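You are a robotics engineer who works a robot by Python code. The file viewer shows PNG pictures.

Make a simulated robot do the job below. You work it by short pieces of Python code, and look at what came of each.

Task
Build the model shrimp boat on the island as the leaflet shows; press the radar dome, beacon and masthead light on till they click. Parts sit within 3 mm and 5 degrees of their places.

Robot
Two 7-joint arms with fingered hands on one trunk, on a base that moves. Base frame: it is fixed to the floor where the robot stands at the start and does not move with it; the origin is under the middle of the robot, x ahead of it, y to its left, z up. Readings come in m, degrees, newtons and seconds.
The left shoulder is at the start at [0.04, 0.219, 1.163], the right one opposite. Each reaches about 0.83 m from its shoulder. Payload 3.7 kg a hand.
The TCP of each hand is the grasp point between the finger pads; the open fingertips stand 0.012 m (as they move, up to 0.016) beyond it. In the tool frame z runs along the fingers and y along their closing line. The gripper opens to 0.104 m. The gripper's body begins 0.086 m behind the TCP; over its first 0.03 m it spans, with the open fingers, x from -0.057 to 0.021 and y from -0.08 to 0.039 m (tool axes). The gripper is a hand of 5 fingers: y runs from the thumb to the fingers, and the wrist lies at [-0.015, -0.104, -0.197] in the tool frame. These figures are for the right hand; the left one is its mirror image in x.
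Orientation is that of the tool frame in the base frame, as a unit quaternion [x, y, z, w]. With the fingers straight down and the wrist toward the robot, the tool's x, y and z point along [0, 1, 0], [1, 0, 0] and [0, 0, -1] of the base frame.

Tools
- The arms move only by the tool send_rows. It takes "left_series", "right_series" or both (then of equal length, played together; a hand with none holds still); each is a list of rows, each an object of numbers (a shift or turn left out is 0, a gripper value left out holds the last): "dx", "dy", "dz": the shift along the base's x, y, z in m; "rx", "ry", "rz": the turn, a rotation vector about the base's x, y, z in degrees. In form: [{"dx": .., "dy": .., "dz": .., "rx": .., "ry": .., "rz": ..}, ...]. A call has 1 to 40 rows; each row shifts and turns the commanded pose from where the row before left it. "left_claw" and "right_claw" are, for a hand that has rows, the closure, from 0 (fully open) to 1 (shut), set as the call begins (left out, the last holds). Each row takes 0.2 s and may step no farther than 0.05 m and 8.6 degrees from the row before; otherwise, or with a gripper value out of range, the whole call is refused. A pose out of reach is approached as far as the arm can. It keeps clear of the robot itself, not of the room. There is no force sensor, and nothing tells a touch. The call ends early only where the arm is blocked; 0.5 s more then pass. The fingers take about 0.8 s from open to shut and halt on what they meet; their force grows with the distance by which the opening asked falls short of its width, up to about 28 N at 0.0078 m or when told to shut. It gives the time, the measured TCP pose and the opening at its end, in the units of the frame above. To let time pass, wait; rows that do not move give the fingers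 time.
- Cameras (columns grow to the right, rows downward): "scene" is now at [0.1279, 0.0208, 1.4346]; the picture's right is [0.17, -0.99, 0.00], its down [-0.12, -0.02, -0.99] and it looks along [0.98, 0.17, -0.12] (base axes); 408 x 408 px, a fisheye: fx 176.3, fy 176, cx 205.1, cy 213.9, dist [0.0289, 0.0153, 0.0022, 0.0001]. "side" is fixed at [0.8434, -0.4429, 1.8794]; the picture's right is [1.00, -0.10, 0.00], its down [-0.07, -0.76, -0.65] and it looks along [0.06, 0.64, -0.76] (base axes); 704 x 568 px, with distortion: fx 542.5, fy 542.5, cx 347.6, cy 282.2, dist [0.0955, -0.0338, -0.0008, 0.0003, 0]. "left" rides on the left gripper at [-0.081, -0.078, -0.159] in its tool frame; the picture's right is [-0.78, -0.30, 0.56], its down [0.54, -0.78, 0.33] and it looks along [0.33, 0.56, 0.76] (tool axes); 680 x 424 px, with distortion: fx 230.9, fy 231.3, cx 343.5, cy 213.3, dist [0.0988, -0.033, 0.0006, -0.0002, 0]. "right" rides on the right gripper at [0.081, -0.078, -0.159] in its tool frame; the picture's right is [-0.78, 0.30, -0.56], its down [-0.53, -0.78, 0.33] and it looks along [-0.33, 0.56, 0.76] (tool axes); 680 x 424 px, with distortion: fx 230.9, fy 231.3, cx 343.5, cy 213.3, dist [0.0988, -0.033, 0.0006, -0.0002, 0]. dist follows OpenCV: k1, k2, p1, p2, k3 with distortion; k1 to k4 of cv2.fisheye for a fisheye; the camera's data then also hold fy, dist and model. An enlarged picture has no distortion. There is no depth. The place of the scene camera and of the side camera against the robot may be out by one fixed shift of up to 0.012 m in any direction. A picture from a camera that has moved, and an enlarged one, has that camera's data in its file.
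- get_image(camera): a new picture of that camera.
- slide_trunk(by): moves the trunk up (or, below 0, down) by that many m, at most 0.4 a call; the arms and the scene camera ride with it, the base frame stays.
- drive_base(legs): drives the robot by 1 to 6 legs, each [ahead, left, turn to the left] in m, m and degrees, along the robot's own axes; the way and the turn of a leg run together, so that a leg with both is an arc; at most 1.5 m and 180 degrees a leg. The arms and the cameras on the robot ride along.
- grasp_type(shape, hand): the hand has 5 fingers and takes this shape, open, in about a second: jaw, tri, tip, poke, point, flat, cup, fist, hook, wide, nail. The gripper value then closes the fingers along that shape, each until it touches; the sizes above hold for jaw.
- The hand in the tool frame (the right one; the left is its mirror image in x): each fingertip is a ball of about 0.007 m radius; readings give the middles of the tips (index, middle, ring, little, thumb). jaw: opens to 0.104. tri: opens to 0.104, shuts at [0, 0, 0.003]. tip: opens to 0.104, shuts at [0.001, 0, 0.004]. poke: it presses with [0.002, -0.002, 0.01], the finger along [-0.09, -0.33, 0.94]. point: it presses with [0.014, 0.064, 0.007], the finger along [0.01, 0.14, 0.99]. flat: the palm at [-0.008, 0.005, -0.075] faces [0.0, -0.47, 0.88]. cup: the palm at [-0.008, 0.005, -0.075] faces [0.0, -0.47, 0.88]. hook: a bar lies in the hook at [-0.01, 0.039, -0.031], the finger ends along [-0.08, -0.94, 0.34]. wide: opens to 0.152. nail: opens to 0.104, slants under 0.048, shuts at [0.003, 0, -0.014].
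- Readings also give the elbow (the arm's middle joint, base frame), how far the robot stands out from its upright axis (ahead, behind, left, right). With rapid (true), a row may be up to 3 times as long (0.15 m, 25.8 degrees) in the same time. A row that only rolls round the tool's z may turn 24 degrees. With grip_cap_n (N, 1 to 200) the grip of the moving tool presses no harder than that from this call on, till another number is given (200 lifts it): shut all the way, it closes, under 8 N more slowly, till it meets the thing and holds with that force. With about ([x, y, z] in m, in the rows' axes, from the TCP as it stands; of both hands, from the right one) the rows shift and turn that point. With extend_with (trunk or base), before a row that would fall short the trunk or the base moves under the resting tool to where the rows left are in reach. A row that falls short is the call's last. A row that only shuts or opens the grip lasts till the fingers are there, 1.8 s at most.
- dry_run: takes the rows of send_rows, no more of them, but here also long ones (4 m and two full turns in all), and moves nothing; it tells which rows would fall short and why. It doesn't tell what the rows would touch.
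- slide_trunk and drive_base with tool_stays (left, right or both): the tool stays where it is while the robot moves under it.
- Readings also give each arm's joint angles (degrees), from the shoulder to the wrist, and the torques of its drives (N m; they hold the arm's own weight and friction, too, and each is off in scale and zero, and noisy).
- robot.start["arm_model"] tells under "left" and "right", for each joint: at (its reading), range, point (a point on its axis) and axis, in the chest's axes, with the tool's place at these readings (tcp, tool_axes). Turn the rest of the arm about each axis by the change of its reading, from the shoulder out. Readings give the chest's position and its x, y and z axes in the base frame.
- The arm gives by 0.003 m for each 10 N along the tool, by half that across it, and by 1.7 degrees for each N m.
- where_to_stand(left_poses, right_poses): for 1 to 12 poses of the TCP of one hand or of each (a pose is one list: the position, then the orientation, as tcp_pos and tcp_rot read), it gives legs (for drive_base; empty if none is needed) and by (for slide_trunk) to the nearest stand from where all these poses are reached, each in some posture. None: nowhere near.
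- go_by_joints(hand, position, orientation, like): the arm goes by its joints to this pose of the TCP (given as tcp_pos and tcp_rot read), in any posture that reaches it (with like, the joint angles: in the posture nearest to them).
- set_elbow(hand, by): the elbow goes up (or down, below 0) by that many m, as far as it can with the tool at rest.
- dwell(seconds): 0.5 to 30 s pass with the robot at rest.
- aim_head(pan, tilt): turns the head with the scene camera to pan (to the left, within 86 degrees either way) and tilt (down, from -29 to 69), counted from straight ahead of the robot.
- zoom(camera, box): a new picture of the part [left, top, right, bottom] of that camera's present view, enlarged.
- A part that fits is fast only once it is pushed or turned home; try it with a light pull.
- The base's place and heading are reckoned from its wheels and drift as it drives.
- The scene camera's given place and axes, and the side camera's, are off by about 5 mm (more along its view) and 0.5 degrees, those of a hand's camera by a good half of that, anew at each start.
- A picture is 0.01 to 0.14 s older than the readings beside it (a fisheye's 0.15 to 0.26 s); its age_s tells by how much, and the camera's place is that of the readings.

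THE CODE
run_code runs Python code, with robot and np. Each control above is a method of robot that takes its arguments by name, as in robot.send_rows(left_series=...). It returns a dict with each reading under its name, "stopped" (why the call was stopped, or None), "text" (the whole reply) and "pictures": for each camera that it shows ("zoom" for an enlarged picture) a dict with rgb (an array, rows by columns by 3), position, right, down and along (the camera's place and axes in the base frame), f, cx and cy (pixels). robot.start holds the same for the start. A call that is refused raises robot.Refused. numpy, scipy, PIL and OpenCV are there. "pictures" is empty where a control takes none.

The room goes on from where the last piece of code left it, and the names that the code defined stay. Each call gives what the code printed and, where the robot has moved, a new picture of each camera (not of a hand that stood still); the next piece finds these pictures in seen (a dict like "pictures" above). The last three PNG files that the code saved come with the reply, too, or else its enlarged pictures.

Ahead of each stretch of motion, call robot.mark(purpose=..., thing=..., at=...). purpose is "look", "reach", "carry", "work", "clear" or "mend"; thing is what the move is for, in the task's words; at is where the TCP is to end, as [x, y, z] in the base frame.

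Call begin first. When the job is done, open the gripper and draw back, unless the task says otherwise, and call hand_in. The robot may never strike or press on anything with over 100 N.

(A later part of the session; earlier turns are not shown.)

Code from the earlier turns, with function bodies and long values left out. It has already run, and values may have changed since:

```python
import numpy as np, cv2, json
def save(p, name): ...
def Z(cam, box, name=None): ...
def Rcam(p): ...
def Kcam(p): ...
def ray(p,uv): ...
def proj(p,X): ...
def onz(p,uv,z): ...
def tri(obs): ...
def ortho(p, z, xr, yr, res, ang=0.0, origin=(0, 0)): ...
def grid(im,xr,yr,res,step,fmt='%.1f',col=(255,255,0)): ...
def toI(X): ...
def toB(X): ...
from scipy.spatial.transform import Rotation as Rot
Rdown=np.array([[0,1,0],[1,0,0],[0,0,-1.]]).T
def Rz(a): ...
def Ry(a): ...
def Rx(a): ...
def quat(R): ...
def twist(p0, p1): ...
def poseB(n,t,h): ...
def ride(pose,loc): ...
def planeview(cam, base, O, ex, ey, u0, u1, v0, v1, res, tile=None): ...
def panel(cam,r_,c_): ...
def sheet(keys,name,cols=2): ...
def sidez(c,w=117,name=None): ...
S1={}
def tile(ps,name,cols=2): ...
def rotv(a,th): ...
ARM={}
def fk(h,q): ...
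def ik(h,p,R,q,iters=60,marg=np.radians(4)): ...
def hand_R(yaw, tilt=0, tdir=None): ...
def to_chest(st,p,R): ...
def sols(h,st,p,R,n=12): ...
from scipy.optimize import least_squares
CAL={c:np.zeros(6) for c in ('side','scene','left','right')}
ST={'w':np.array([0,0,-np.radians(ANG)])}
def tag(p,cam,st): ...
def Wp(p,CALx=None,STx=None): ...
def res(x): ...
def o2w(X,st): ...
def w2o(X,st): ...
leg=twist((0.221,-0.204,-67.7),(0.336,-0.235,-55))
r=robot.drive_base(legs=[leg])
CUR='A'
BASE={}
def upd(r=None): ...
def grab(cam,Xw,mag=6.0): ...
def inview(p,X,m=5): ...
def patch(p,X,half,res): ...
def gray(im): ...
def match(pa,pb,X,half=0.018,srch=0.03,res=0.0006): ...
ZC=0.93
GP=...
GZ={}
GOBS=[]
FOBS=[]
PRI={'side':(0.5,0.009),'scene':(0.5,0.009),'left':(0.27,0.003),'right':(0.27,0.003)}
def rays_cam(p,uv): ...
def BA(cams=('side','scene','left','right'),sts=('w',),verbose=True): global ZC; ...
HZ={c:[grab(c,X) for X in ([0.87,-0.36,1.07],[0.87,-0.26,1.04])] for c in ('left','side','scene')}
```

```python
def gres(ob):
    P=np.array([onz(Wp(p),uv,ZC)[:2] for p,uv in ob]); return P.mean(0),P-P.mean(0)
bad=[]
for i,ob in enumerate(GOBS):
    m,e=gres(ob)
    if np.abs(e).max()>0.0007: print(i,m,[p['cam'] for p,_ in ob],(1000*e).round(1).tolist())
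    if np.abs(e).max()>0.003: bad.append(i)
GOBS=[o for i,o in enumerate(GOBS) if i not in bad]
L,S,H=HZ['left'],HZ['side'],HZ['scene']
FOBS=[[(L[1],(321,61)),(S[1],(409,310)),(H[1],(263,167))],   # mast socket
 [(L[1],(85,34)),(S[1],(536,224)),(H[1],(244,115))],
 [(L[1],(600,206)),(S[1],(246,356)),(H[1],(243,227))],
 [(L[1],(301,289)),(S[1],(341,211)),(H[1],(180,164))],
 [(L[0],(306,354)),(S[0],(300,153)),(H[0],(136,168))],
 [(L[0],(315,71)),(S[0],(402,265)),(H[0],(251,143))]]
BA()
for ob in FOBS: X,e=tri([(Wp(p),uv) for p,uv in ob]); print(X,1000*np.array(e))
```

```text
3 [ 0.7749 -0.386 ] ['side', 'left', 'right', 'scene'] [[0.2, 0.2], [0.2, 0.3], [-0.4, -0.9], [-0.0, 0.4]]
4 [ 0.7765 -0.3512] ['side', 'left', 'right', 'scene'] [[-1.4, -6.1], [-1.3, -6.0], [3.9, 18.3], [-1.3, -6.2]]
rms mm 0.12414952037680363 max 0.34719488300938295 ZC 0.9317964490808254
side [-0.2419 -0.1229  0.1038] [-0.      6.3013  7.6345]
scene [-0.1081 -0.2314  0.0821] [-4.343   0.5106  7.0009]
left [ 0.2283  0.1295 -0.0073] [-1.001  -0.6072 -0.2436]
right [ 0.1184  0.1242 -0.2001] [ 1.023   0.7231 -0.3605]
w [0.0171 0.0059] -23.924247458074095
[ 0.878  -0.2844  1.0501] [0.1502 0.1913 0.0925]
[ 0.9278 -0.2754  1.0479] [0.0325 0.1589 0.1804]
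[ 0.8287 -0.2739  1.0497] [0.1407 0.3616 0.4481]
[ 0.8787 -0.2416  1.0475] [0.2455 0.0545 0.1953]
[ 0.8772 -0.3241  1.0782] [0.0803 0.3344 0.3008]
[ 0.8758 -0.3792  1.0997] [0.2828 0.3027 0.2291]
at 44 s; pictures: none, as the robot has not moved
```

```python
from scipy.ndimage import map_coordinates
def seg(a,b,vis=True,n=10,m=0.08):
    a=np.array(a,float); b=np.array(b,float); s=np.linspace(m,1-m,n)[:,None]
    return a+s*(b-a),np.tile((b-a)/np.linalg.norm(b-a),(n,1)),np.full(n,bool(vis))
def cat(L): return tuple(np.concatenate([l[i] for l in L]) for i in range(3))
def m_box(C,c,lx,ly,z0,z1,n=10,bottom=True,top=True,vert=True):
    x0,x1,y0,y1=c[0]-lx/2,c[0]+lx/2,c[1]-ly/2,c[1]+ly/2
    fx={x0:C[0]<x0,x1:C[0]>x1}; fy={y0:C[1]<y0,y1:C[1]>y1}; fz={z0:C[2]<z0,z1:C[2]>z1}; L=[]
    for z in ([z0] if bottom else [])+([z1] if top else []):
        for y in (y0,y1): L.append(seg((x0,y,z),(x1,y,z),fy[y] or fz[z],n))
        for x in (x0,x1): L.append(seg((x,y0,z),(x,y1,z),fx[x] or fz[z],n))
    if vert:
        for x in (x0,x1):
            for y in (y0,y1): L.append(seg((x,y,z0),(x,y,z1),fx[x] or fy[y],max(2,n//2),0.2))
    return cat(L)
def m_circ(C,c,r,kind='top',n=20):
    a=np.linspace(0,2*np.pi,n,endpoint=False); N=np.stack([np.cos(a),np.sin(a),0*a],1); P=np.array(c)+r*N; T=np.stack([-np.sin(a),np.cos(a),0*a],1)
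    D=C-P; D/=np.linalg.norm(D,axis=1)[:,None]; front=(D*N).sum(1)>0.08
    vis={'top':front|(C[2]>c[2]),'bottom':front|(C[2]<c[2]),'hole':np.full(n,C[2]>c[2]),'front':front,'back':~front}[kind]
    return P,T,vis
def m_sil(C,c,r,z0,z1,n=8,r1=None):
    d=np.array([C[0]-c[0],C[1]-c[1]]); D=np.linalg.norm(d); a=np.arctan2(d[1],d[0]); r1=r if r1 is None else r1
    rz=r+(r1-r)*(C[2]-z0)/(z1-z0); b=np.arccos(np.clip(rz/D,-1,1))
    return cat([seg((c[0]+r*np.cos(a+s*b),c[1]+r*np.sin(a+s*b),z0),(c[0]+r1*np.cos(a+s*b),c[1]+r1*np.sin(a+s*b),z1),True,n) for s in (1,-1)])
def placed(f,R,t):
    def g(C):
        P,T,v=f(R.T@(C-t)); return P@R.T+t,T@R.T,v
    return g
def fimg(p):
    if 'fl' not in p: p['fl']=cv2.GaussianBlur(np.sqrt(p['rgb'].astype(np.float32)/255),(0,0),1.0)
    return p['fl']
def find_edges(p,uv,nn,s):
    im=fimg(p); k=np.arange(-s-1,s+1.01,0.5); tt=np.stack([-nn[:,1],nn[:,0]],1); pr=0
    for o in (-1.5,0,1.5):
        Q=uv[:,None,:]+k[None,:,None]*nn[:,None,:]+o*tt[:,None,:]
        pr=pr+np.stack([map_coordinates(im[...,c],[Q[...,1],Q[...,0]],order=1,mode='nearest') for c in range(3)],-1)/3
    g=np.linalg.norm(pr[:,2:]-pr[:,:-2],axis=2); kk=k[1:-1]
    pk=np.zeros_like(g); pk[:,1:-1]=g[:,1:-1]*((g[:,1:-1]>=g[:,:-2])&(g[:,1:-1]>=g[:,2:]))
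    i=np.clip((np.minimum(pk,0.06)**0.7*np.exp(-0.5*(kk/(0.7*s))**2)).argmax(1),1,g.shape[1]-2); j=np.arange(len(uv))
    a,b,c=g[j,i-1],g[j,i],g[j,i+1]; den=a-2*b+c; d=kk[i]+0.5*np.clip(0.5*(a-c)/np.where(np.abs(den)<1e-9,-1e-9,den),-1,1)
    return uv+d[:,None]*nn,pk[j,i]
def efit(model,x0,pics,srch=(3,2,1.2,0.8),prior=None,thr=0.012,mask=None,verbose=True):
    # model(x)->f(C); srch in mm; prior: sigma per parameter
    x=np.array(x0,float); W=[Wp(p) for p in pics]; x00=x.copy()
    for s in srch:
        D=[]
        for ip,(p,q) in enumerate(zip(pics,W)):
            P,T,v=model(x)(q['position']); uv=np.atleast_2d(proj(q,P)); t2=np.atleast_2d(proj(q,P+1e-4*T))-uv; t2/=np.linalg.norm(t2,axis=1)[:,None]+1e-12; nn=np.stack([-t2[:,1],t2[:,0]],1)
            h,w=p['rgb'].shape[:2]; v=v&(uv[:,0]>3)&(uv[:,0]<w-4)&(uv[:,1]>3)&(uv[:,1]<h-4)
            if mask: v=v&mask(p,q,P,uv)
            if not v.any(): continue
            mmpx=1000*np.mean((P[v]-q['position'])@q['along'])/q['f']
            e,g=find_edges(p,uv,nn,max(2.5,s/mmpx)); v=v&(g>thr); D.append((q,v,e[v],nn[v],mmpx))
        def res(x,split=False):
            f=model(x); o=[((np.atleast_2d(proj(q,f(q['position'])[0]))[v]-e)*nn).sum(1)*m/max(0.15,0.6*m) for q,v,e,nn,m in D]
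            if split: return o
            if prior is not None: o.append((x-x00)/np.array(prior))
            return np.concatenate(o)
        x=least_squares(res,x,x_scale=0.001,loss='cauchy',f_scale=max(1.0,s*1.0)).x
    if verbose: print('  fit:',[(q['cam'],int((np.abs(o)<2).sum()),len(o),round(float(np.median(np.abs(o))*max(0.15,0.6*m)),2) if len(o) else None) for o,(q,v,e,nn,m) in zip(res(x,True),D)])
    return x
def overlay(p,fs,cols=((255,0,255),(0,255,255),(255,255,0),(255,255,255)),up=1):
    im=np.ascontiguousarray(p['rgb'].astype(np.uint8)); q=Wp(p)
    im=cv2.resize(im,None,fx=up,fy=up,interpolation=cv2.INTER_CUBIC) if up!=1 else im.copy()
    for k,f in enumerate(fs):
        P,T,v=f(q['position'])
        if not v.any(): continue
        for u in np.atleast_2d(proj(q,P[v])):
            if np.abs(u).max()<5000: cv2.circle(im,(int(round(((u[0]+.5)*up-.5)*16)),int(round(((u[1]+.5)*up-.5)*16))),18,cols[k%len(cols)],-1,cv2.LINE_AA,4)
    return im
def crop(im,p,X,w=350,h=280,up=1):
    u=(proj(Wp(p),X)+.5)*up-.5; x0=int(np.clip(u[0]-w/2,0,max(0,im.shape[1]-w))); y0=int(np.clip(u[1]-h/2,0,max(0,im.shape[0]-h))); return im[y0:y0+h,x0:x0+w]
def pose6(x): return Rot.from_rotvec([x[4],x[5],0]).as_matrix()@Rz(np.degrees(x[3])),np.array(x[:3])
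# first guesses of the deckhouse and the roof from the fixed camera
ZM=ZC+0.003
dh=Wp(S1['dh']); bc=[onz(dh,u,ZM) for u in [(164,302),(276,433),(554,265)]]; print(bc,np.linalg.norm(bc[0]-bc[1]),np.linalg.norm(bc[2]-bc[1]))
for z in (0.03,0.034,0.036,0.04): print(z,onz(dh,(301,387),ZM+z)-bc[1])
DZ={c:grab(c,[1.17,-0.48,0.95],5) for c in ('left','side','scene','right')}
RZ={c:grab(c,[1.04,-0.46,0.94],5) for c in ('left','side','scene','right')}
tile([DZ['left'],RZ['left'],DZ['right'],RZ['right']],'a.png')
```

```text
[array([ 1.1223, -0.4576,  0.9348]), array([ 1.1228, -0.5089,  0.9348]), array([ 1.2382, -0.5082,  0.9348])] 0.05124737621036428 0.11533215996060982
0.03 [0.     0.0002 0.03  ]
0.034 [-0.0023 -0.0008  0.034 ]
0.036 [-0.0034 -0.0013  0.036 ]
0.04 [-0.0057 -0.0023  0.04  ]
at 44 s; pictures: a.png
```

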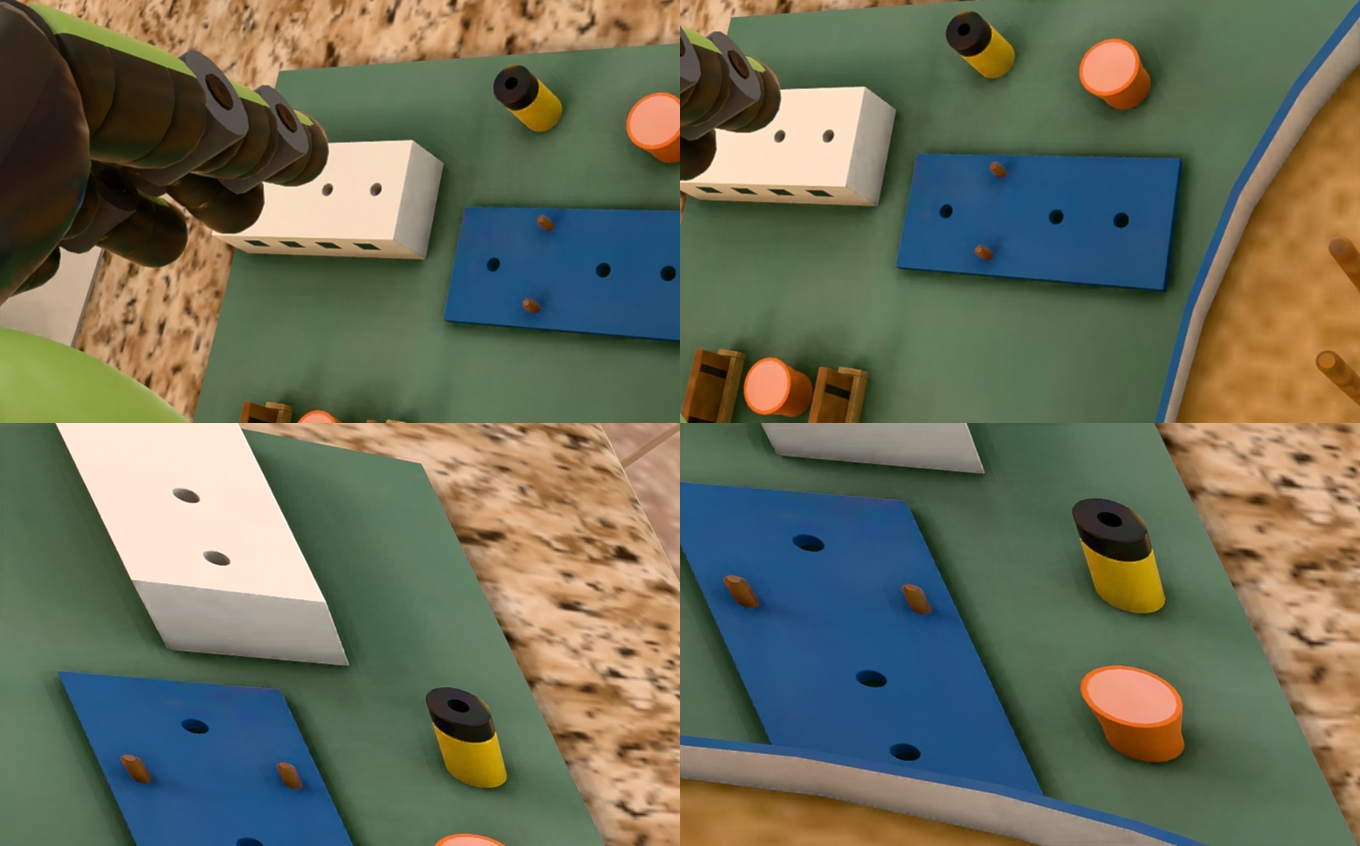

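```python
def rot_world(deg,about):
    Rw=Rz(deg)
    for k,s in ST.items():
        t=Rw@(np.array([s[0],s[1],0])-about)+about; ST[k]=np.array([t[0],t[1],s[2]+np.radians(deg)])
rot_world(1.0,np.array([0.878,-0.284,0]))
def M_dh(d):  # lx,ly,h,hx1,hx2,hx3,r
    return lambda C: cat([m_box(C,(0,0),d[0],d[1],0,d[2],14)]+[m_circ(C,(x,0,d[2]),d[6],'hole',12) for x in d[3:6]])
dh=Wp(S1['dh']); hs=[onz(dh,u,ZM+0.03) for u in [(282,297),(356,252),(490,173)]]; print(hs)
bc=[onz(dh,u,ZM) for u in [(164,302),(276,433),(554,265)]]; c=(bc[0]+bc[2])/2
hx=[c[0]-h[0] for h in hs]
x=efit(lambda x: placed(M_dh(x[4:]),Rz(np.degrees(x[3])),x[:3]),[c[0],c[1],ZM,np.pi+0.02,0.1155,0.051,0.03]+hx+[0.0035],list(DZ.values())); print('dh',x,np.degrees(x[3])); xdh=x
def M_roof(d): # lx,ly,h,hx1,hx2,hx3,r,px,py,pr,ph
    def f(C):
        L=[m_box(C,(0,0),d[0],d[1],0,d[2],14,vert=False)]+[m_circ(C,(x,0,d[2]),d[6],'hole',12) for x in d[3:6]]
        for s in (1,-1): L.append(m_sil(C,(d[7],s*d[8]),d[9],d[2]+0.001,d[2]+d[10],4))
        return cat(L)
    return f
rf=Wp(S1['roof']); cs=[onz(rf,u,ZM+0.004) for u in [(75,254),(408,66),(527,209),(189,405)]]; c=np.mean(cs,0); print(cs)
hs=[onz(rf,u,ZM+0.004) for u in [(189,293),(269,249),(412,167)]]; pg=[onz(rf,u,ZM+0.004) for u in [(308,156),(389,259)]]; print(hs,pg)
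x=efit(lambda x: placed(M_roof(list(x[4:])+[0.006]),Rz(np.degrees(x[3])),x[:3]),[c[0],c[1],ZM,np.pi+0.02,0.128,0.058,0.004]+[c[0]-h[0] for h in hs]+[0.0035,c[0]-pg[0][0],0.02,0.0025],list(RZ.values())); print('roof',x,np.degrees(x[3])); xroof=x
def ov(ps,fs,X,w=460,h=340): return [crop(overlay(p,fs),p,X,w,h) for p in ps]
fd=placed(M_dh(xdh[4:]),Rz(np.degrees(xdh[3])),xdh[:3]); fr=placed(M_roof(list(xroof[4:])+[0.006]),Rz(np.degrees(xroof[3])),xroof[:3])
tile(ov([DZ[c] for c in ('left','side','scene')],[fd],xdh[:3])+ov([RZ[c] for c in ('left','side','right')],[fr],xroof[:3]),'a.png',3)
```

```text
[array([ 1.1416, -0.4785,  0.9648]), array([ 1.1718, -0.4774,  0.9648]), array([ 1.2273, -0.476 ,  0.9648])]
  fit: [('left', 54, 75, 0.32), ('side', 139, 141, 0.06), ('scene', 30, 131, 1.64), ('right', 19, 27, 0.24)]
dh [ 1.1819 -0.4784  0.9378  3.1682  0.1164  0.0514  0.0313  0.0427  0.013  -0.0424  0.0032] 181.52388712578238
[array([ 0.9756, -0.4257,  0.9388]), array([ 1.1044, -0.4228,  0.9388]), array([ 1.1056, -0.4794,  0.9388]), array([ 0.9778, -0.4814,  0.9388])]
[array([ 0.9986, -0.4525,  0.9388]), array([ 1.0283, -0.4524,  0.9388]), array([ 1.0836, -0.4513,  0.9388])] [array([ 1.0577, -0.433 ,  0.9388]), array([ 1.0583, -0.4724,  0.9388])]
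  fit: [('left', 67, 86, 0.21), ('side', 132, 136, 0.08), ('scene', 34, 85, 1.42), ('right', 24, 50, 0.44)]
roof [ 1.0402 -0.4526  0.9365  3.1562  0.1288  0.0576  0.004   0.0425  0.0128 -0.0427  0.0033 -0.0187  0.0202  0.0013] 180.83760084175117
at 44 s; pictures: a.png
```

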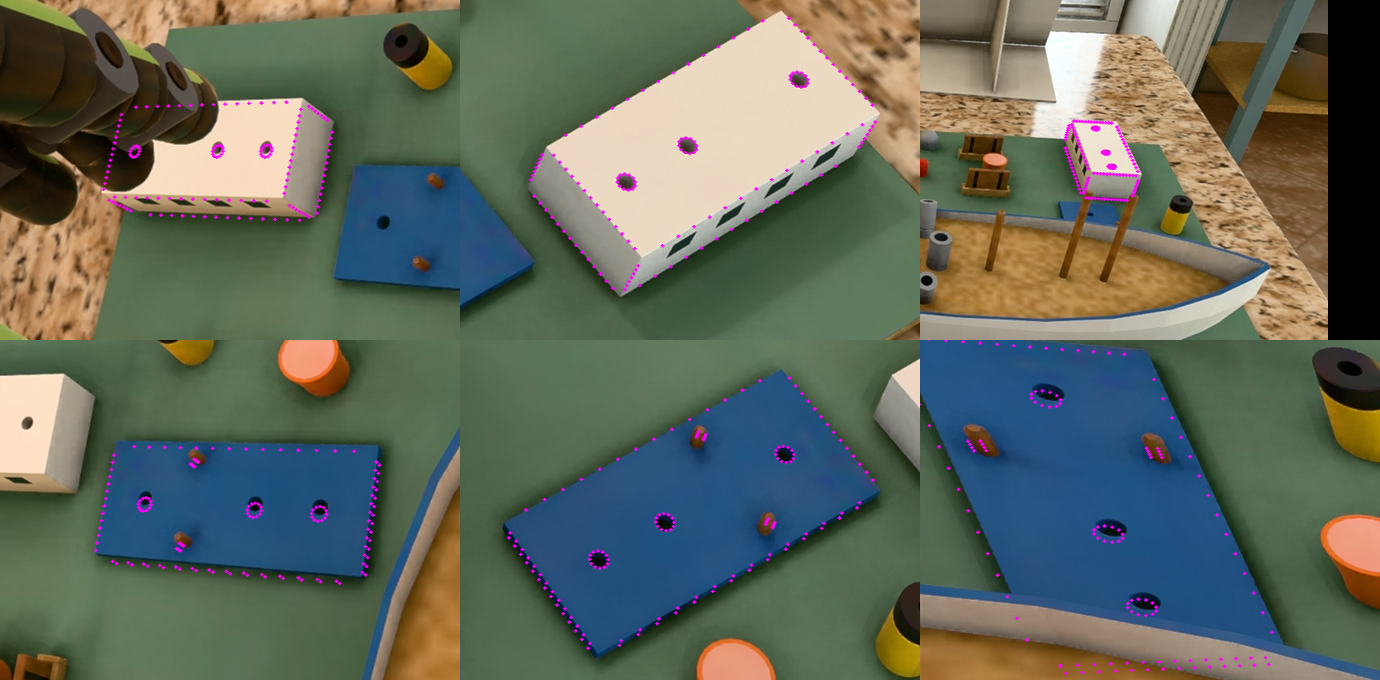

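```python
def T3(*o):
    X,e=tri([(Wp(p),uv) for p,uv in o]); print('  ',X,(1000*np.array(e)).round(2)); return X
h1=T3((S1['roof'],(189,293)),(RZ['left'],(441,220)),(RZ['right'],(225,328)))
h2=T3((S1['roof'],(269,249)),(RZ['left'],(376,216)),(RZ['right'],(191,255)))
h3=T3((S1['roof'],(412,167)),(RZ['left'],(266,211)),(RZ['right'],(128,119)))
d1=T3((S1['dh'],(282,297)),(DZ['left'],(376,189)),(DZ['right'],(216,135)))
d2=T3((S1['dh'],(356,252)),(DZ['left'],(327,189)),(DZ['right'],(186,72)))
b1=T3((S1['dh'],(276,433)),(DZ['left'],(443,163)),(DZ['right'],(349,242)))
b2=T3((S1['dh'],(164,302)),(DZ['left'],(424,259)),(DZ['right'],(168,226)))
def along_side(X,z): o=Wp(S1['dh'])['position']; return o+(np.array(X)-o)*(z-o[2])/(X[2]-o[2])
ZM=(b1[2]+b2[2])/2
x0=xdh.copy(); x0[:3]=along_side(xdh[:3],ZM)
x=efit(lambda x: placed(M_dh(x[4:]),Rz(np.degrees(x[3])),x[:3]),x0,list(DZ.values()),srch=(1.5,1,0.7)); print('dh',x,np.degrees(x[3])); xdh=x
x0=xroof.copy(); x0[:3]=along_side(xroof[:3],ZM); x0[-1]=0.0025
x=efit(lambda x: placed(M_roof(list(x[4:])+[0.006]),Rz(np.degrees(x[3])),x[:3]),x0,[RZ[c] for c in ('left','side','right')],srch=(1.5,1,0.7)); print('roof',x,np.degrees(x[3])); xroof=x
fd=placed(M_dh(xdh[4:]),Rz(np.degrees(xdh[3])),xdh[:3]); fr=placed(M_roof(list(xroof[4:])+[0.006]),Rz(np.degrees(xroof[3])),xroof[:3])
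tile(ov([DZ[c] for c in ('left','side','right')],[fd],xdh[:3])+ov([RZ[c] for c in ('left','side','right')],[fr],xroof[:3]),'a.png',3)
```

```text
[ 0.9955 -0.4548  0.9463] [0.06 0.4  0.4 ]
   [ 1.0251 -0.4546  0.9462] [0.16 0.25 0.27]
   [ 1.0799 -0.4536  0.9465] [0.2  0.37 0.43]
   [ 1.1374 -0.4805  0.9724] [0.26 0.28 0.4 ]
   [ 1.167  -0.4797  0.9728] [0.09 0.28 0.33]
   [ 1.123  -0.5063  0.9412] [0.15 0.43 0.31]
   [ 1.122  -0.4552  0.9412] [0.13 0.19 0.24]
  fit: [('left', 113, 125, 0.09), ('side', 139, 141, 0.08), ('scene', 137, 137, 0.19), ('right', 49, 86, 0.42)]
dh [ 1.1799 -0.4793  0.9412  3.1685  0.1161  0.0513  0.031   0.0423  0.0127 -0.0423  0.0032] 181.5398418720512
  fit: [('left', 129, 136, 0.1), ('side', 136, 136, 0.07), ('right', 75, 98, 0.19)]
roof [ 1.0379 -0.4543  0.9416  3.1564  0.1279  0.0572  0.0042  0.0422  0.0126 -0.0425  0.0033 -0.017   0.0197  0.0023] 180.84901139192158
at 44 s; pictures: a.png
```

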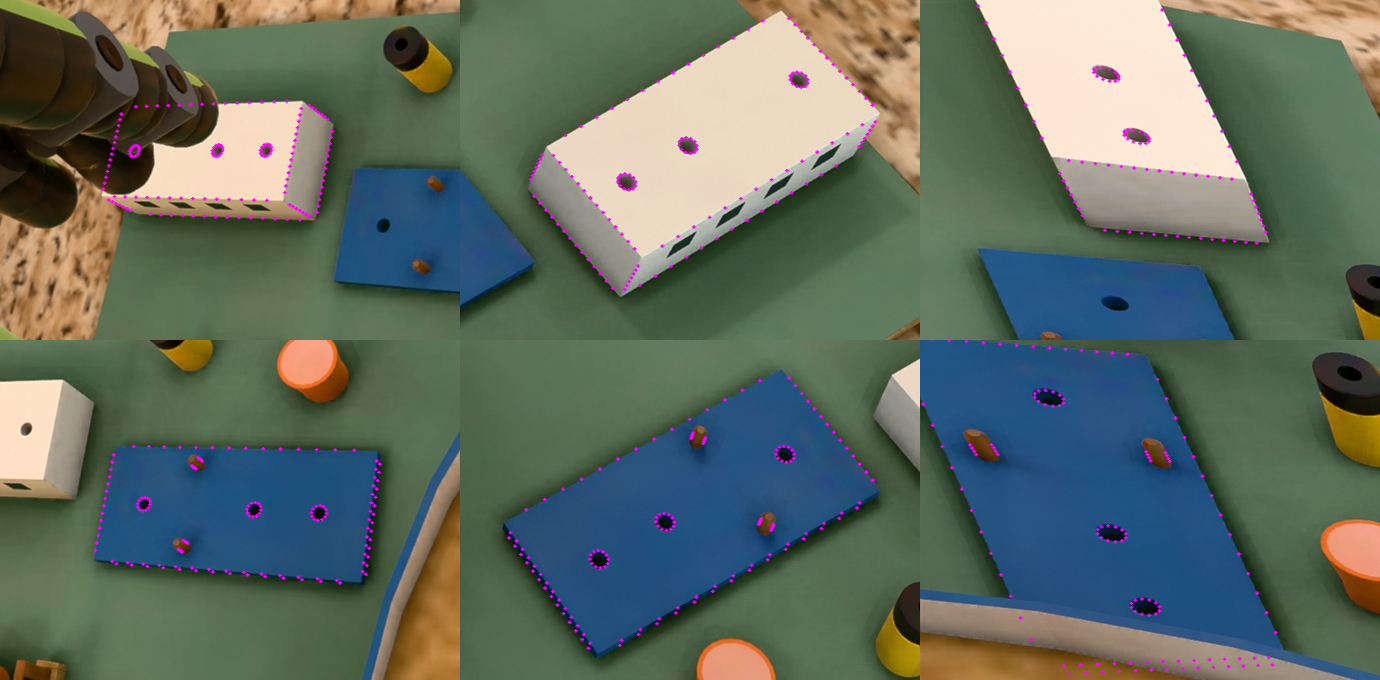

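```python
ZM=0.9415
L,S,H=HZ['left'],HZ['side'],HZ['scene']
T3((L[0],(381,132)),(S[0],(390,402)),(H[0],(219,252)))
T3((S[0],(459,353)),(H[0],(311,147)))
PZ={c:grab(c,[0.877,-0.385,1.08]) for c in ('left','side','scene','right')}
PEG=[]
for i,(X,ps) in enumerate([((0.878,-0.324,1.078),[L[0],S[0],H[0]]),((0.8775,-0.379,1.0997),[PZ['left'],S[0],H[0]]),((0.8775,-0.4087,1.0997),[PZ['left'],S[0],H[0]])]):
    def M(x): return lambda C: cat([m_sil(C,x[:2],x[3],1.03,x[2]-0.004,14),m_circ(C,(x[0],x[1],x[2]),x[4],'hole',12)])
    x=efit(M,list(X)+[0.0028,0.0018],ps,srch=(1.5,1,0.6),thr=0.006); print(x); PEG.append(x)
fp=[(lambda x:(lambda C: cat([m_sil(C,x[:2],x[3],1.03,x[2]-0.004,14),m_circ(C,(x[0],x[1],x[2]),x[4],'hole',12)])))(x) for x in PEG]
SOC={}
for k,X,ax,ro,ri in [('mast',(0.878,-0.2844,1.0501),(0,0),0.009,0.0055),('port',(0.9276,-0.2745,1.0479),(0,0.42),0.0075,0.0042),('stbd',(0.8285,-0.2748,1.0497),(0,-0.42),0.0075,0.0042),('boom',(0.878,-0.2416,1.0475),(-0.7,0),0.008,0.0045)]:
    def M(x): return placed(lambda C: cat([m_circ(C,(0,0,0),x[5],'top',24),m_circ(C,(0,0,0),x[6],'hole',20),m_sil(C,(0,0),x[5],-0.02,-0.001,8)]),Rot.from_rotvec([x[3],x[4],0]).as_matrix(),x[:3])
    x=efit(M,list(X)+list(ax)+[ro,ri],[L[1],S[1],H[1]],srch=(1.5,1,0.6)); print(k,x,np.degrees(x[3:5])); SOC[k]=x; fp.append(M(x))
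tile([overlay(p,fp) for p in (PZ['left'],L[1],S[0],H[0])],'a.png')
SZ={c:[grab(c,X) for X in ([0.878,-0.2,1.02],[0.878,-0.11,1.02])] for c in ('left','side','scene')}
tile([SZ['left'][0],SZ['side'][1],SZ['scene'][0],SZ['scene'][1]],'b.png')
```

```text
[ 0.8767 -0.3799  1.0253] [0.74 0.41 0.43]
   [ 0.8771 -0.4089  1.1   ] [0.08 0.08]
  fit: [('left', 40, 40, 0.04), ('side', 40, 40, 0.04), ('scene', 37, 40, 0.14)]
[ 0.8777 -0.3241  1.0788  0.0029  0.0017]
  fit: [('left', 40, 40, 0.04), ('side', 39, 40, 0.04), ('scene', 38, 39, 0.14)]
[ 0.8773 -0.3794  1.1007  0.0028  0.0018]
  fit: [('left', 37, 39, 0.04), ('side', 38, 40, 0.05), ('scene', 37, 39, 0.13)]
[ 0.8771 -0.4089  1.1008  0.0028  0.0019]
  fit: [('left', 60, 60, 0.07), ('side', 60, 60, 0.1), ('scene', 60, 60, 0.13)]
mast [ 0.8779 -0.2847  1.0507 -0.0003 -0.0001  0.0084  0.005 ] [-0.0147 -0.0048]
  fit: [('left', 41, 47, 0.12), ('side', 56, 60, 0.12), ('scene', 59, 60, 0.25)]
port [ 0.9273 -0.2752  1.0487  0.0067  0.3668  0.0075  0.004 ] [ 0.3834 21.0142]
  fit: [('left', 54, 60, 0.06), ('side', 58, 60, 0.08), ('scene', 57, 60, 0.12)]
stbd [ 0.8286 -0.2746  1.0489 -0.0033 -0.3839  0.0075  0.004 ] [ -0.1917 -21.9947]
  fit: [('left', 49, 60, 0.09), ('side', 57, 59, 0.09), ('scene', 59, 60, 0.12)]
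boom [ 0.8781 -0.2413  1.0469 -0.5618  0.0054  0.008   0.0045] [-32.1876   0.3109]
at 44 s; pictures: a.png, b.png
```

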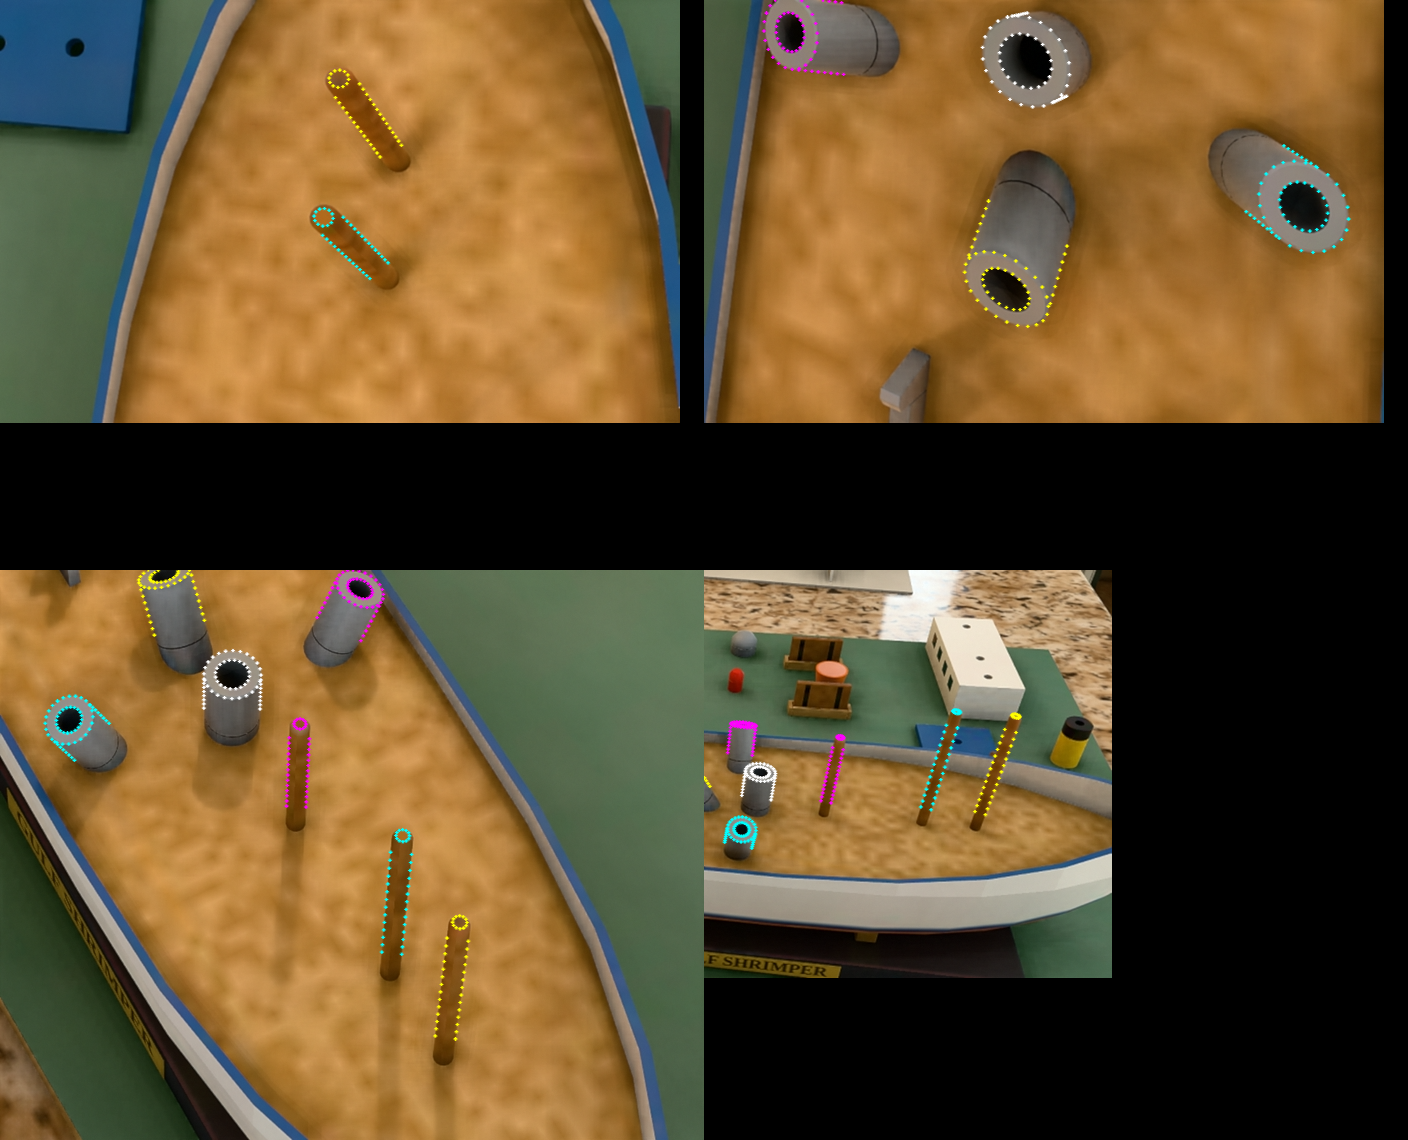

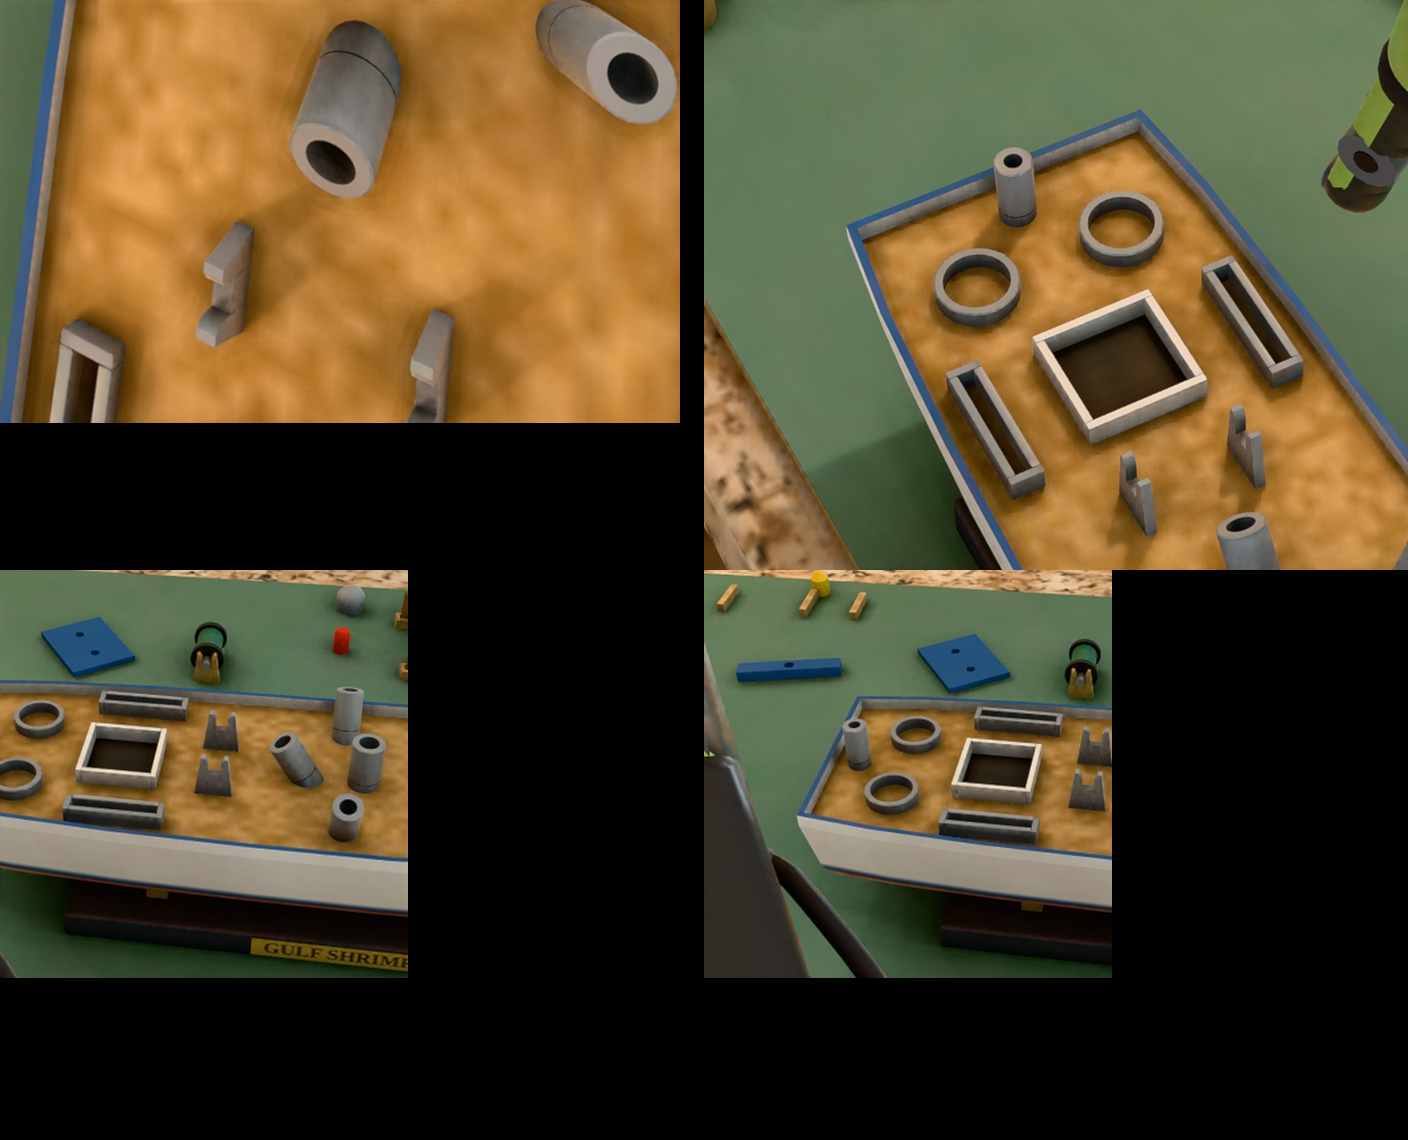

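```python
sd=SZ['side'][1]; sc=SZ['scene'][1]; ps=[sd,sc,SZ['scene'][0],SZ['side'][0]]
fs=T3((sd,(309,161)),(sc,(150,155)))
r1=T3((sd,(274,283)),(sc,(188,218))); r2=T3((sd,(418,225)),(sc,(212,160)))
c1=T3((sd,(330,340)),(sc,(249,213))); c2=T3((sd,(502,377)),(sc,(337,175))); c3=T3((sd,(388,428)),(sc,(328,219)))
s1=T3((sd,(244,371)),(sc,(236,252))); s2=T3((sd,(340,475)),(sc,(335,248)))
s3=T3((sd,(498,266)),(sc,(272,148))); s4_=T3((sd,(598,364)),(sc,(358,143)))
k1=T3((sd,(425,457)),(sc,(374,204))); k2=T3((sd,(441,484)),(sc,(396,206))); k3=T3((sd,(534,409)),(sc,(381,160))); k4=T3((sd,(552,436)),(sc,(402,161)))
fp=[]
def Mring(h): return lambda x:(lambda C: cat([m_circ(C,x[:3],x[3],'top',24),m_circ(C,x[:3],x[4],'hole',24),m_sil(C,x[:2],x[3],x[2]-h,x[2]-0.0005,5)]))
FIT={}
for k,X,ro,ri,h in [('flagsock',fs,0.0065,0.0032,0.02),('ringS',r1,0.015,0.0122,0.005),('ringP',r2,0.015,0.0122,0.005)]:
    x=efit(Mring(h),list(X)+[ro,ri],ps,srch=(1.2,0.8,0.6)); print(k,x); FIT[k]=x; fp.append(Mring(h)(x))
def rect(c,lx,ly,z,n=8): return m_box(np.array([c[0],c[1],9]),c,lx,ly,z-0.01,z,n,bottom=False,vert=False)
def Mframe(x): return placed(lambda C: cat([rect((0,0),x[4],x[5],0),rect((0,0),x[6],x[7],0)]),Rz(np.degrees(x[3])),x[:3])
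for k,a,b,w in [('coam',c1,c2,0.004),('slotS',s1,s2,0.003),('slotP',s3,s4_,0.003)]:
    c=(a+b)/2; lx,ly=np.abs(a-b)[:2]
    x=efit(Mframe,list(c)+[-0.006,lx,ly,lx-2*w,ly-2*w],ps,srch=(1.2,0.8,0.6)); print(k,x); FIT[k]=x; fp.append(Mframe(x))
tile([overlay(sd,fp),overlay(sc,fp)],'a.png')
Q={}
for k,X in dict(door=(1.16,-0.32,0.95),winch=(1.11,-0.12,0.95),wh=(1.07,0.15,0.95),ml=(1.18,0.1,0.95),poles=(0.88,0.17,1.03)).items():
    Q[k]={c:grab(c,X) for c in ('left','side','scene') if inview(BASE[c],X)}
tile([Q['door']['left'],Q['winch']['left'],Q['door']['scene'],Q['ml']['scene']],'b.png')
```

```text
[ 0.8794 -0.0787  1.0504] [0.13 0.13]
   [ 0.8527 -0.1049  1.0307] [0.2 0.2]
   [ 0.9057 -0.1054  1.0307] [0.17 0.17]
   [ 0.8578 -0.1371  1.0335] [0.33 0.33]
   [ 0.8996 -0.1775  1.0327] [0.62 0.62]
   [ 0.8581 -0.1789  1.0344] [0.18 0.18]
   [ 0.8277 -0.1359  1.0329] [0.62 0.62]
   [ 0.8377 -0.1858  1.032 ] [0.39 0.39]
   [ 0.9195 -0.1369  1.0333] [0.82 0.82]
   [ 0.9298 -0.1864  1.033 ] [0.69 0.69]
   [ 0.8597 -0.2025  1.0459] [0.44 0.44]
   [ 0.8594 -0.2139  1.046 ] [0.36 0.36]
   [ 0.8982 -0.2021  1.046 ] [0.25 0.25]
   [ 0.8984 -0.2137  1.0461] [0.06 0.06]
  fit: [('side', 57, 58, 0.14), ('scene', 56, 57, 0.12), ('side', 1, 1, 0.03)]
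flagsock [ 0.8792 -0.0788  1.0508  0.0064  0.0029]
  fit: [('side', 57, 58, 0.1), ('scene', 57, 58, 0.09), ('scene', 35, 37, 0.12), ('side', 57, 58, 0.12)]
ringS [ 0.8525 -0.1042  1.031   0.0141  0.0111]
  fit: [('side', 35, 48, 0.25), ('scene', 40, 51, 0.28), ('scene', 39, 51, 0.35), ('side', 26, 35, 0.15)]
ringP [ 0.9049 -0.1067  1.0317  0.0154  0.0128]
  fit: [('side', 57, 60, 0.03), ('scene', 63, 63, 0.12), ('scene', 62, 62, 0.1), ('side', 57, 61, 0.02)]
coam [ 0.8787 -0.1581  1.0331 -0.0074  0.0424  0.0394  0.0363  0.0336]
  fit: [('side', 64, 64, 0.02), ('scene', 64, 64, 0.11), ('scene', 64, 64, 0.06), ('side', 64, 64, 0.04)]
slotS [ 0.8323 -0.1605  1.0331 -0.0068  0.0116  0.05    0.0056  0.0441]
  fit: [('side', 64, 64, 0.03), ('scene', 64, 64, 0.15), ('scene', 64, 64, 0.08), ('side', 64, 64, 0.03)]
slotP [ 0.925  -0.161   1.0332 -0.0075  0.0116  0.0501  0.0056  0.0441]
at 44 s; pictures: a.png, b.png
```

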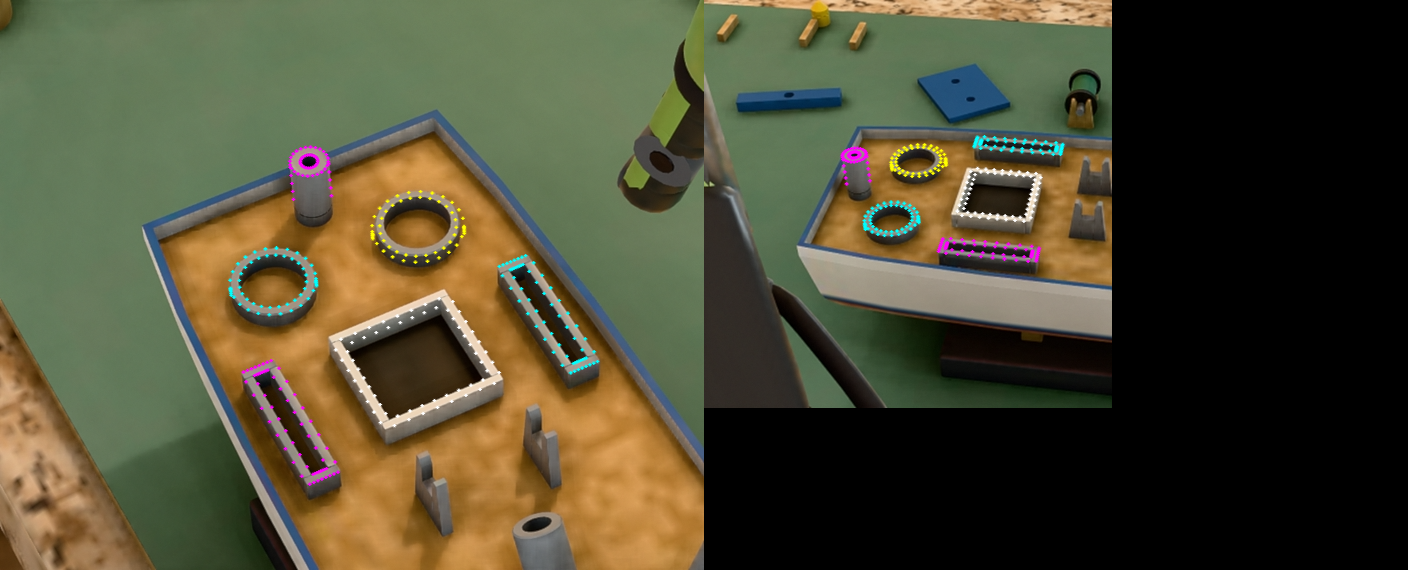

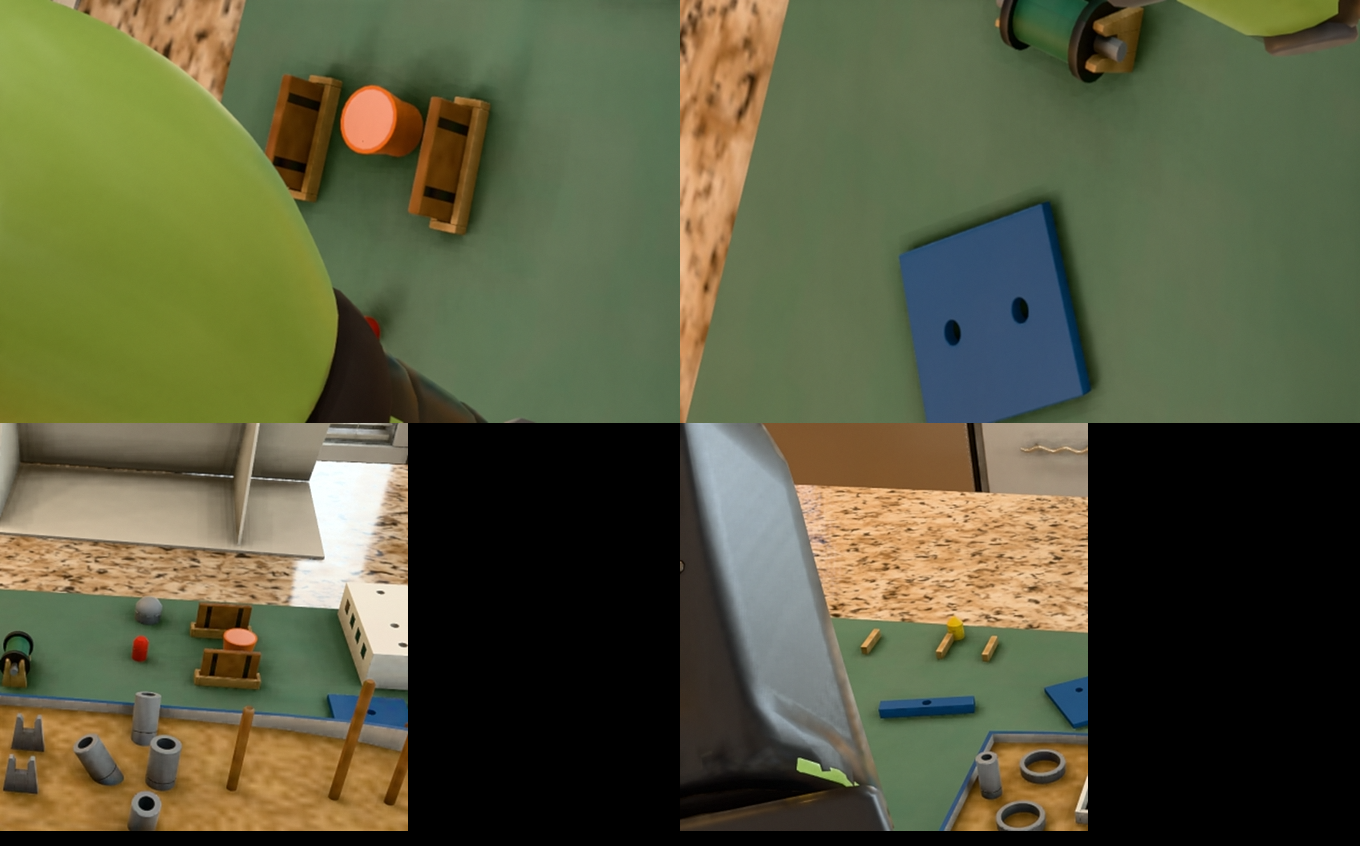

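```python
from scipy.spatial.transform import Slerp
x=efit(Mring(0.005),[0.9056,-0.1046,1.031,0.0141,0.0111],ps,srch=(0.8,0.6)); FIT['ringP']=x; print(x)
HYAW=-0.38
LAST=r
def Rst(): return Rz(np.degrees(ST[CUR][2]))
def tcp(h='left',r=None):
    r=r or LAST; return o2w(r[h+'_tcp_pos'],CUR),Rst()@Rot.from_quat(r[h+'_tcp_rot']).as_matrix()
CMD={h:tcp(h) for h in ('left','right')}
def ang(Ra,Rb): return np.degrees(np.linalg.norm(Rot.from_matrix(Ra@Rb.T).as_rotvec()))
def path(start,wps,v=0.04,w=7.5,blend=0.04,ease=True):
    # wps: (p,R[,speed per row]); corners are rounded; returns poses, one per row
    P=[np.array(start[0],float)]; Rs=[start[1]]; V=[]
    for k in wps:
        P.append(np.array(k[0],float)); Rs.append(Rs[-1] if k[1] is None else k[1]); V.append(k[2] if len(k)>2 else v)
    T=[0]
    for i in range(len(V)): T.append(T[-1]+max(np.linalg.norm(P[i+1]-P[i])/V[i],ang(Rs[i+1],Rs[i])/w,1e-3))
    T=np.array(T); sl=Slerp(T,Rot.from_matrix(Rs)); P=np.array(P)
    k=min(2.0,T[-1]/2) if ease else 0; n=max(1,int(np.ceil(T[-1]+k-1e-6))); out=[]
    for j in range(1,n+1):
        u=j/n*(T[-1]+k); ts=np.clip(u-k*np.linspace(0.05,0.95,10),0,T[-1]) if k else np.array([min(u,T[-1])])
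        out.append((np.array([np.interp(ts,T,P[:,i]).mean() for i in range(3)]),sl(ts).mean().as_matrix()))
    out[-1]=(P[-1],Rs[-1]); return out
def torows(start,poses):
    rows=[]; p0,R0=start; Ri=Rst().T
    for p,R in poses:
        d=Ri@(p-p0); w=Ri@np.degrees(Rot.from_matrix(R@R0.T).as_rotvec())
        rows.append(dict(dx=float(d[0]),dy=float(d[1]),dz=float(d[2]),rx=float(w[0]),ry=float(w[1]),rz=float(w[2]))); p0,R0=p,R
    return rows
def mark(purpose,thing,p): robot.mark(purpose=purpose,thing=thing,at=[round(float(a),4) for a in w2o(p,CUR)])
def rep(h='left'):
    p,R=tcp(h); e=p-CMD[h][0]; w=np.degrees(Rot.from_matrix(R@CMD[h][1].T).as_rotvec())
    print('t',LAST['time_s'],'stopped',LAST['stopped'],'| tcp',p,'err mm',(1000*e).round(1),'deg',w.round(2),'| w',LAST[h+'_gripper_width'],'| q',np.round(LAST[h+'_joint angles']).astype(int).tolist(),'elbow',o2w(LAST[h+'_elbow'],CUR).round(3),'chest z',LAST['chest position'][2])
def opening(w): return float(np.clip(1-w/0.104,0,1))
def go(wps,width=None,h='left',cap=None,dry=False,quiet=False,**kw):
    global LAST
    poses=path(CMD[h],wps,**kw); rows=torows(CMD[h],poses)
    if dry:
        r=robot.dry_run(**{h+'_series':rows}); print(len(rows),r['text'].split('fingertips at')[0][:600]); return r
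    assert len(rows)<=40,len(rows)
    a={h+'_series':rows}
    if width is not None: a[h+'_claw']=opening(width)
    if cap is not None: a['grip_cap_n']=cap
    LAST=robot.send_rows(**a); CMD[h]=poses[-1]
    if not quiet or LAST['stopped']: rep(h)
    if LAST['stopped']: print(LAST['text'][:600])
    return LAST
def grip(width,cap=None,h='left'):
    global LAST
    a={h+'_series':[{'dx':0.0}],h+'_claw':opening(width)}
    if cap is not None: a['grip_cap_n']=cap
    LAST=robot.send_rows(**a); rep(h); print('tips',np.round(LAST[h+'_fingertips'],4).tolist())
def shape(s,h='left'):
    global LAST
    LAST=robot.grasp_type(shape=s,hand=h); print('tips',np.round(LAST[h+'_fingertips'],4).tolist())
def shoulder(h='left'):
    Rc=np.array(LAST['chest axes']).T; return o2w(np.array(LAST['chest position'])+Rc@ARM[h]['pt'][1],CUR)
def wrist(p,R): return p+R@np.array([0.015,-0.1045,-0.197])
def HR(psi,ty=0,tx=0):
    # psi: heading of the closing line; ty: lean about it (fingers toward psi+90); tx: fingers lean toward psi
    return Rz(psi)@Ry(-tx)@Rx(ty)@Rdown
print(CMD['left'][0],shoulder(),CMD['right'][0])
pg=np.array([1.157,-0.4799,ZM+0.017]); 
for ty,tx in ((20,0),(20,6),(25,0),(22,8),(25,6)):
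    Rg=HR(-88.46,ty,tx); print(ty,tx,wrist(pg,Rg),np.linalg.norm(wrist(pg,Rg)-shoulder()))
    go([(pg+[-0.02,0,0.06],Rg),(pg,Rg)],dry=True)
```

```text
fit: [('side', 52, 58, 0.12), ('scene', 55, 58, 0.13), ('scene', 55, 58, 0.16), ('side', 52, 53, 0.14)]
[ 0.9057 -0.1047  1.0312  0.0141  0.0111]
[ 0.9227 -0.3416  1.2501] [ 0.537  -0.1467  1.1622] [ 0.5781 -0.5945  1.2993]
20 0 [ 1.1009 -0.3769  1.1487] 0.6092405156740459
13 left hand would fall short: row 11, 12, 13 (row 11: joint 1, 5 at its end (1 is at the shoulder); short by 0.019 m and 1.0 degrees; another posture of the arm reaches the last pose; with extend_with the robot looks for a place from which the rows are in reach)
left 
20 6 [ 1.1004 -0.3576  1.1368] 0.6021109633428249
13 left hand would fall short: row 11, 12, 13 (row 11: joint 1, 5 at its end (1 is at the shoulder); short by 0.016 m and 1.0 degrees; another posture of the arm reaches the last pose; with extend_with the robot looks for a place from which the rows are in reach)
left 
25 0 [ 1.0846 -0.3773  1.1434] 0.594434805107057
13 left hand would fall short: row 12, 13 (row 12: joint 1, 5 at its end (1 is at the shoulder); short by 0.025 m and 0.0 degrees; another posture of the arm reaches the last pose; with extend_with the robot looks for a place from which the rows are in reach)
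left 
22 8 [ 1.0936 -0.3519  1.1304] 0.5941046864565102
13 left hand would fall short: row 11, 12, 13 (row 11: joint 1, 5 at its end (1 is at the shoulder); short by 0.01 m and 0.0 degrees; another posture of the arm reaches the last pose; with extend_with the robot looks for a place from which the rows are in reach)
left 
25 6 [ 1.0841 -0.3586  1.1314] 0.5874494713874757
13 left hand would fall short: row 12, 13 (row 12: joint 1, 5 at its end (1 is at the shoulder); short by 0.025 m and 0.0 degrees; another posture of the arm reaches the last pose; with extend_with the robot looks for a place from which the rows are in reach)
left
at 44 s; pictures: scene, side
```

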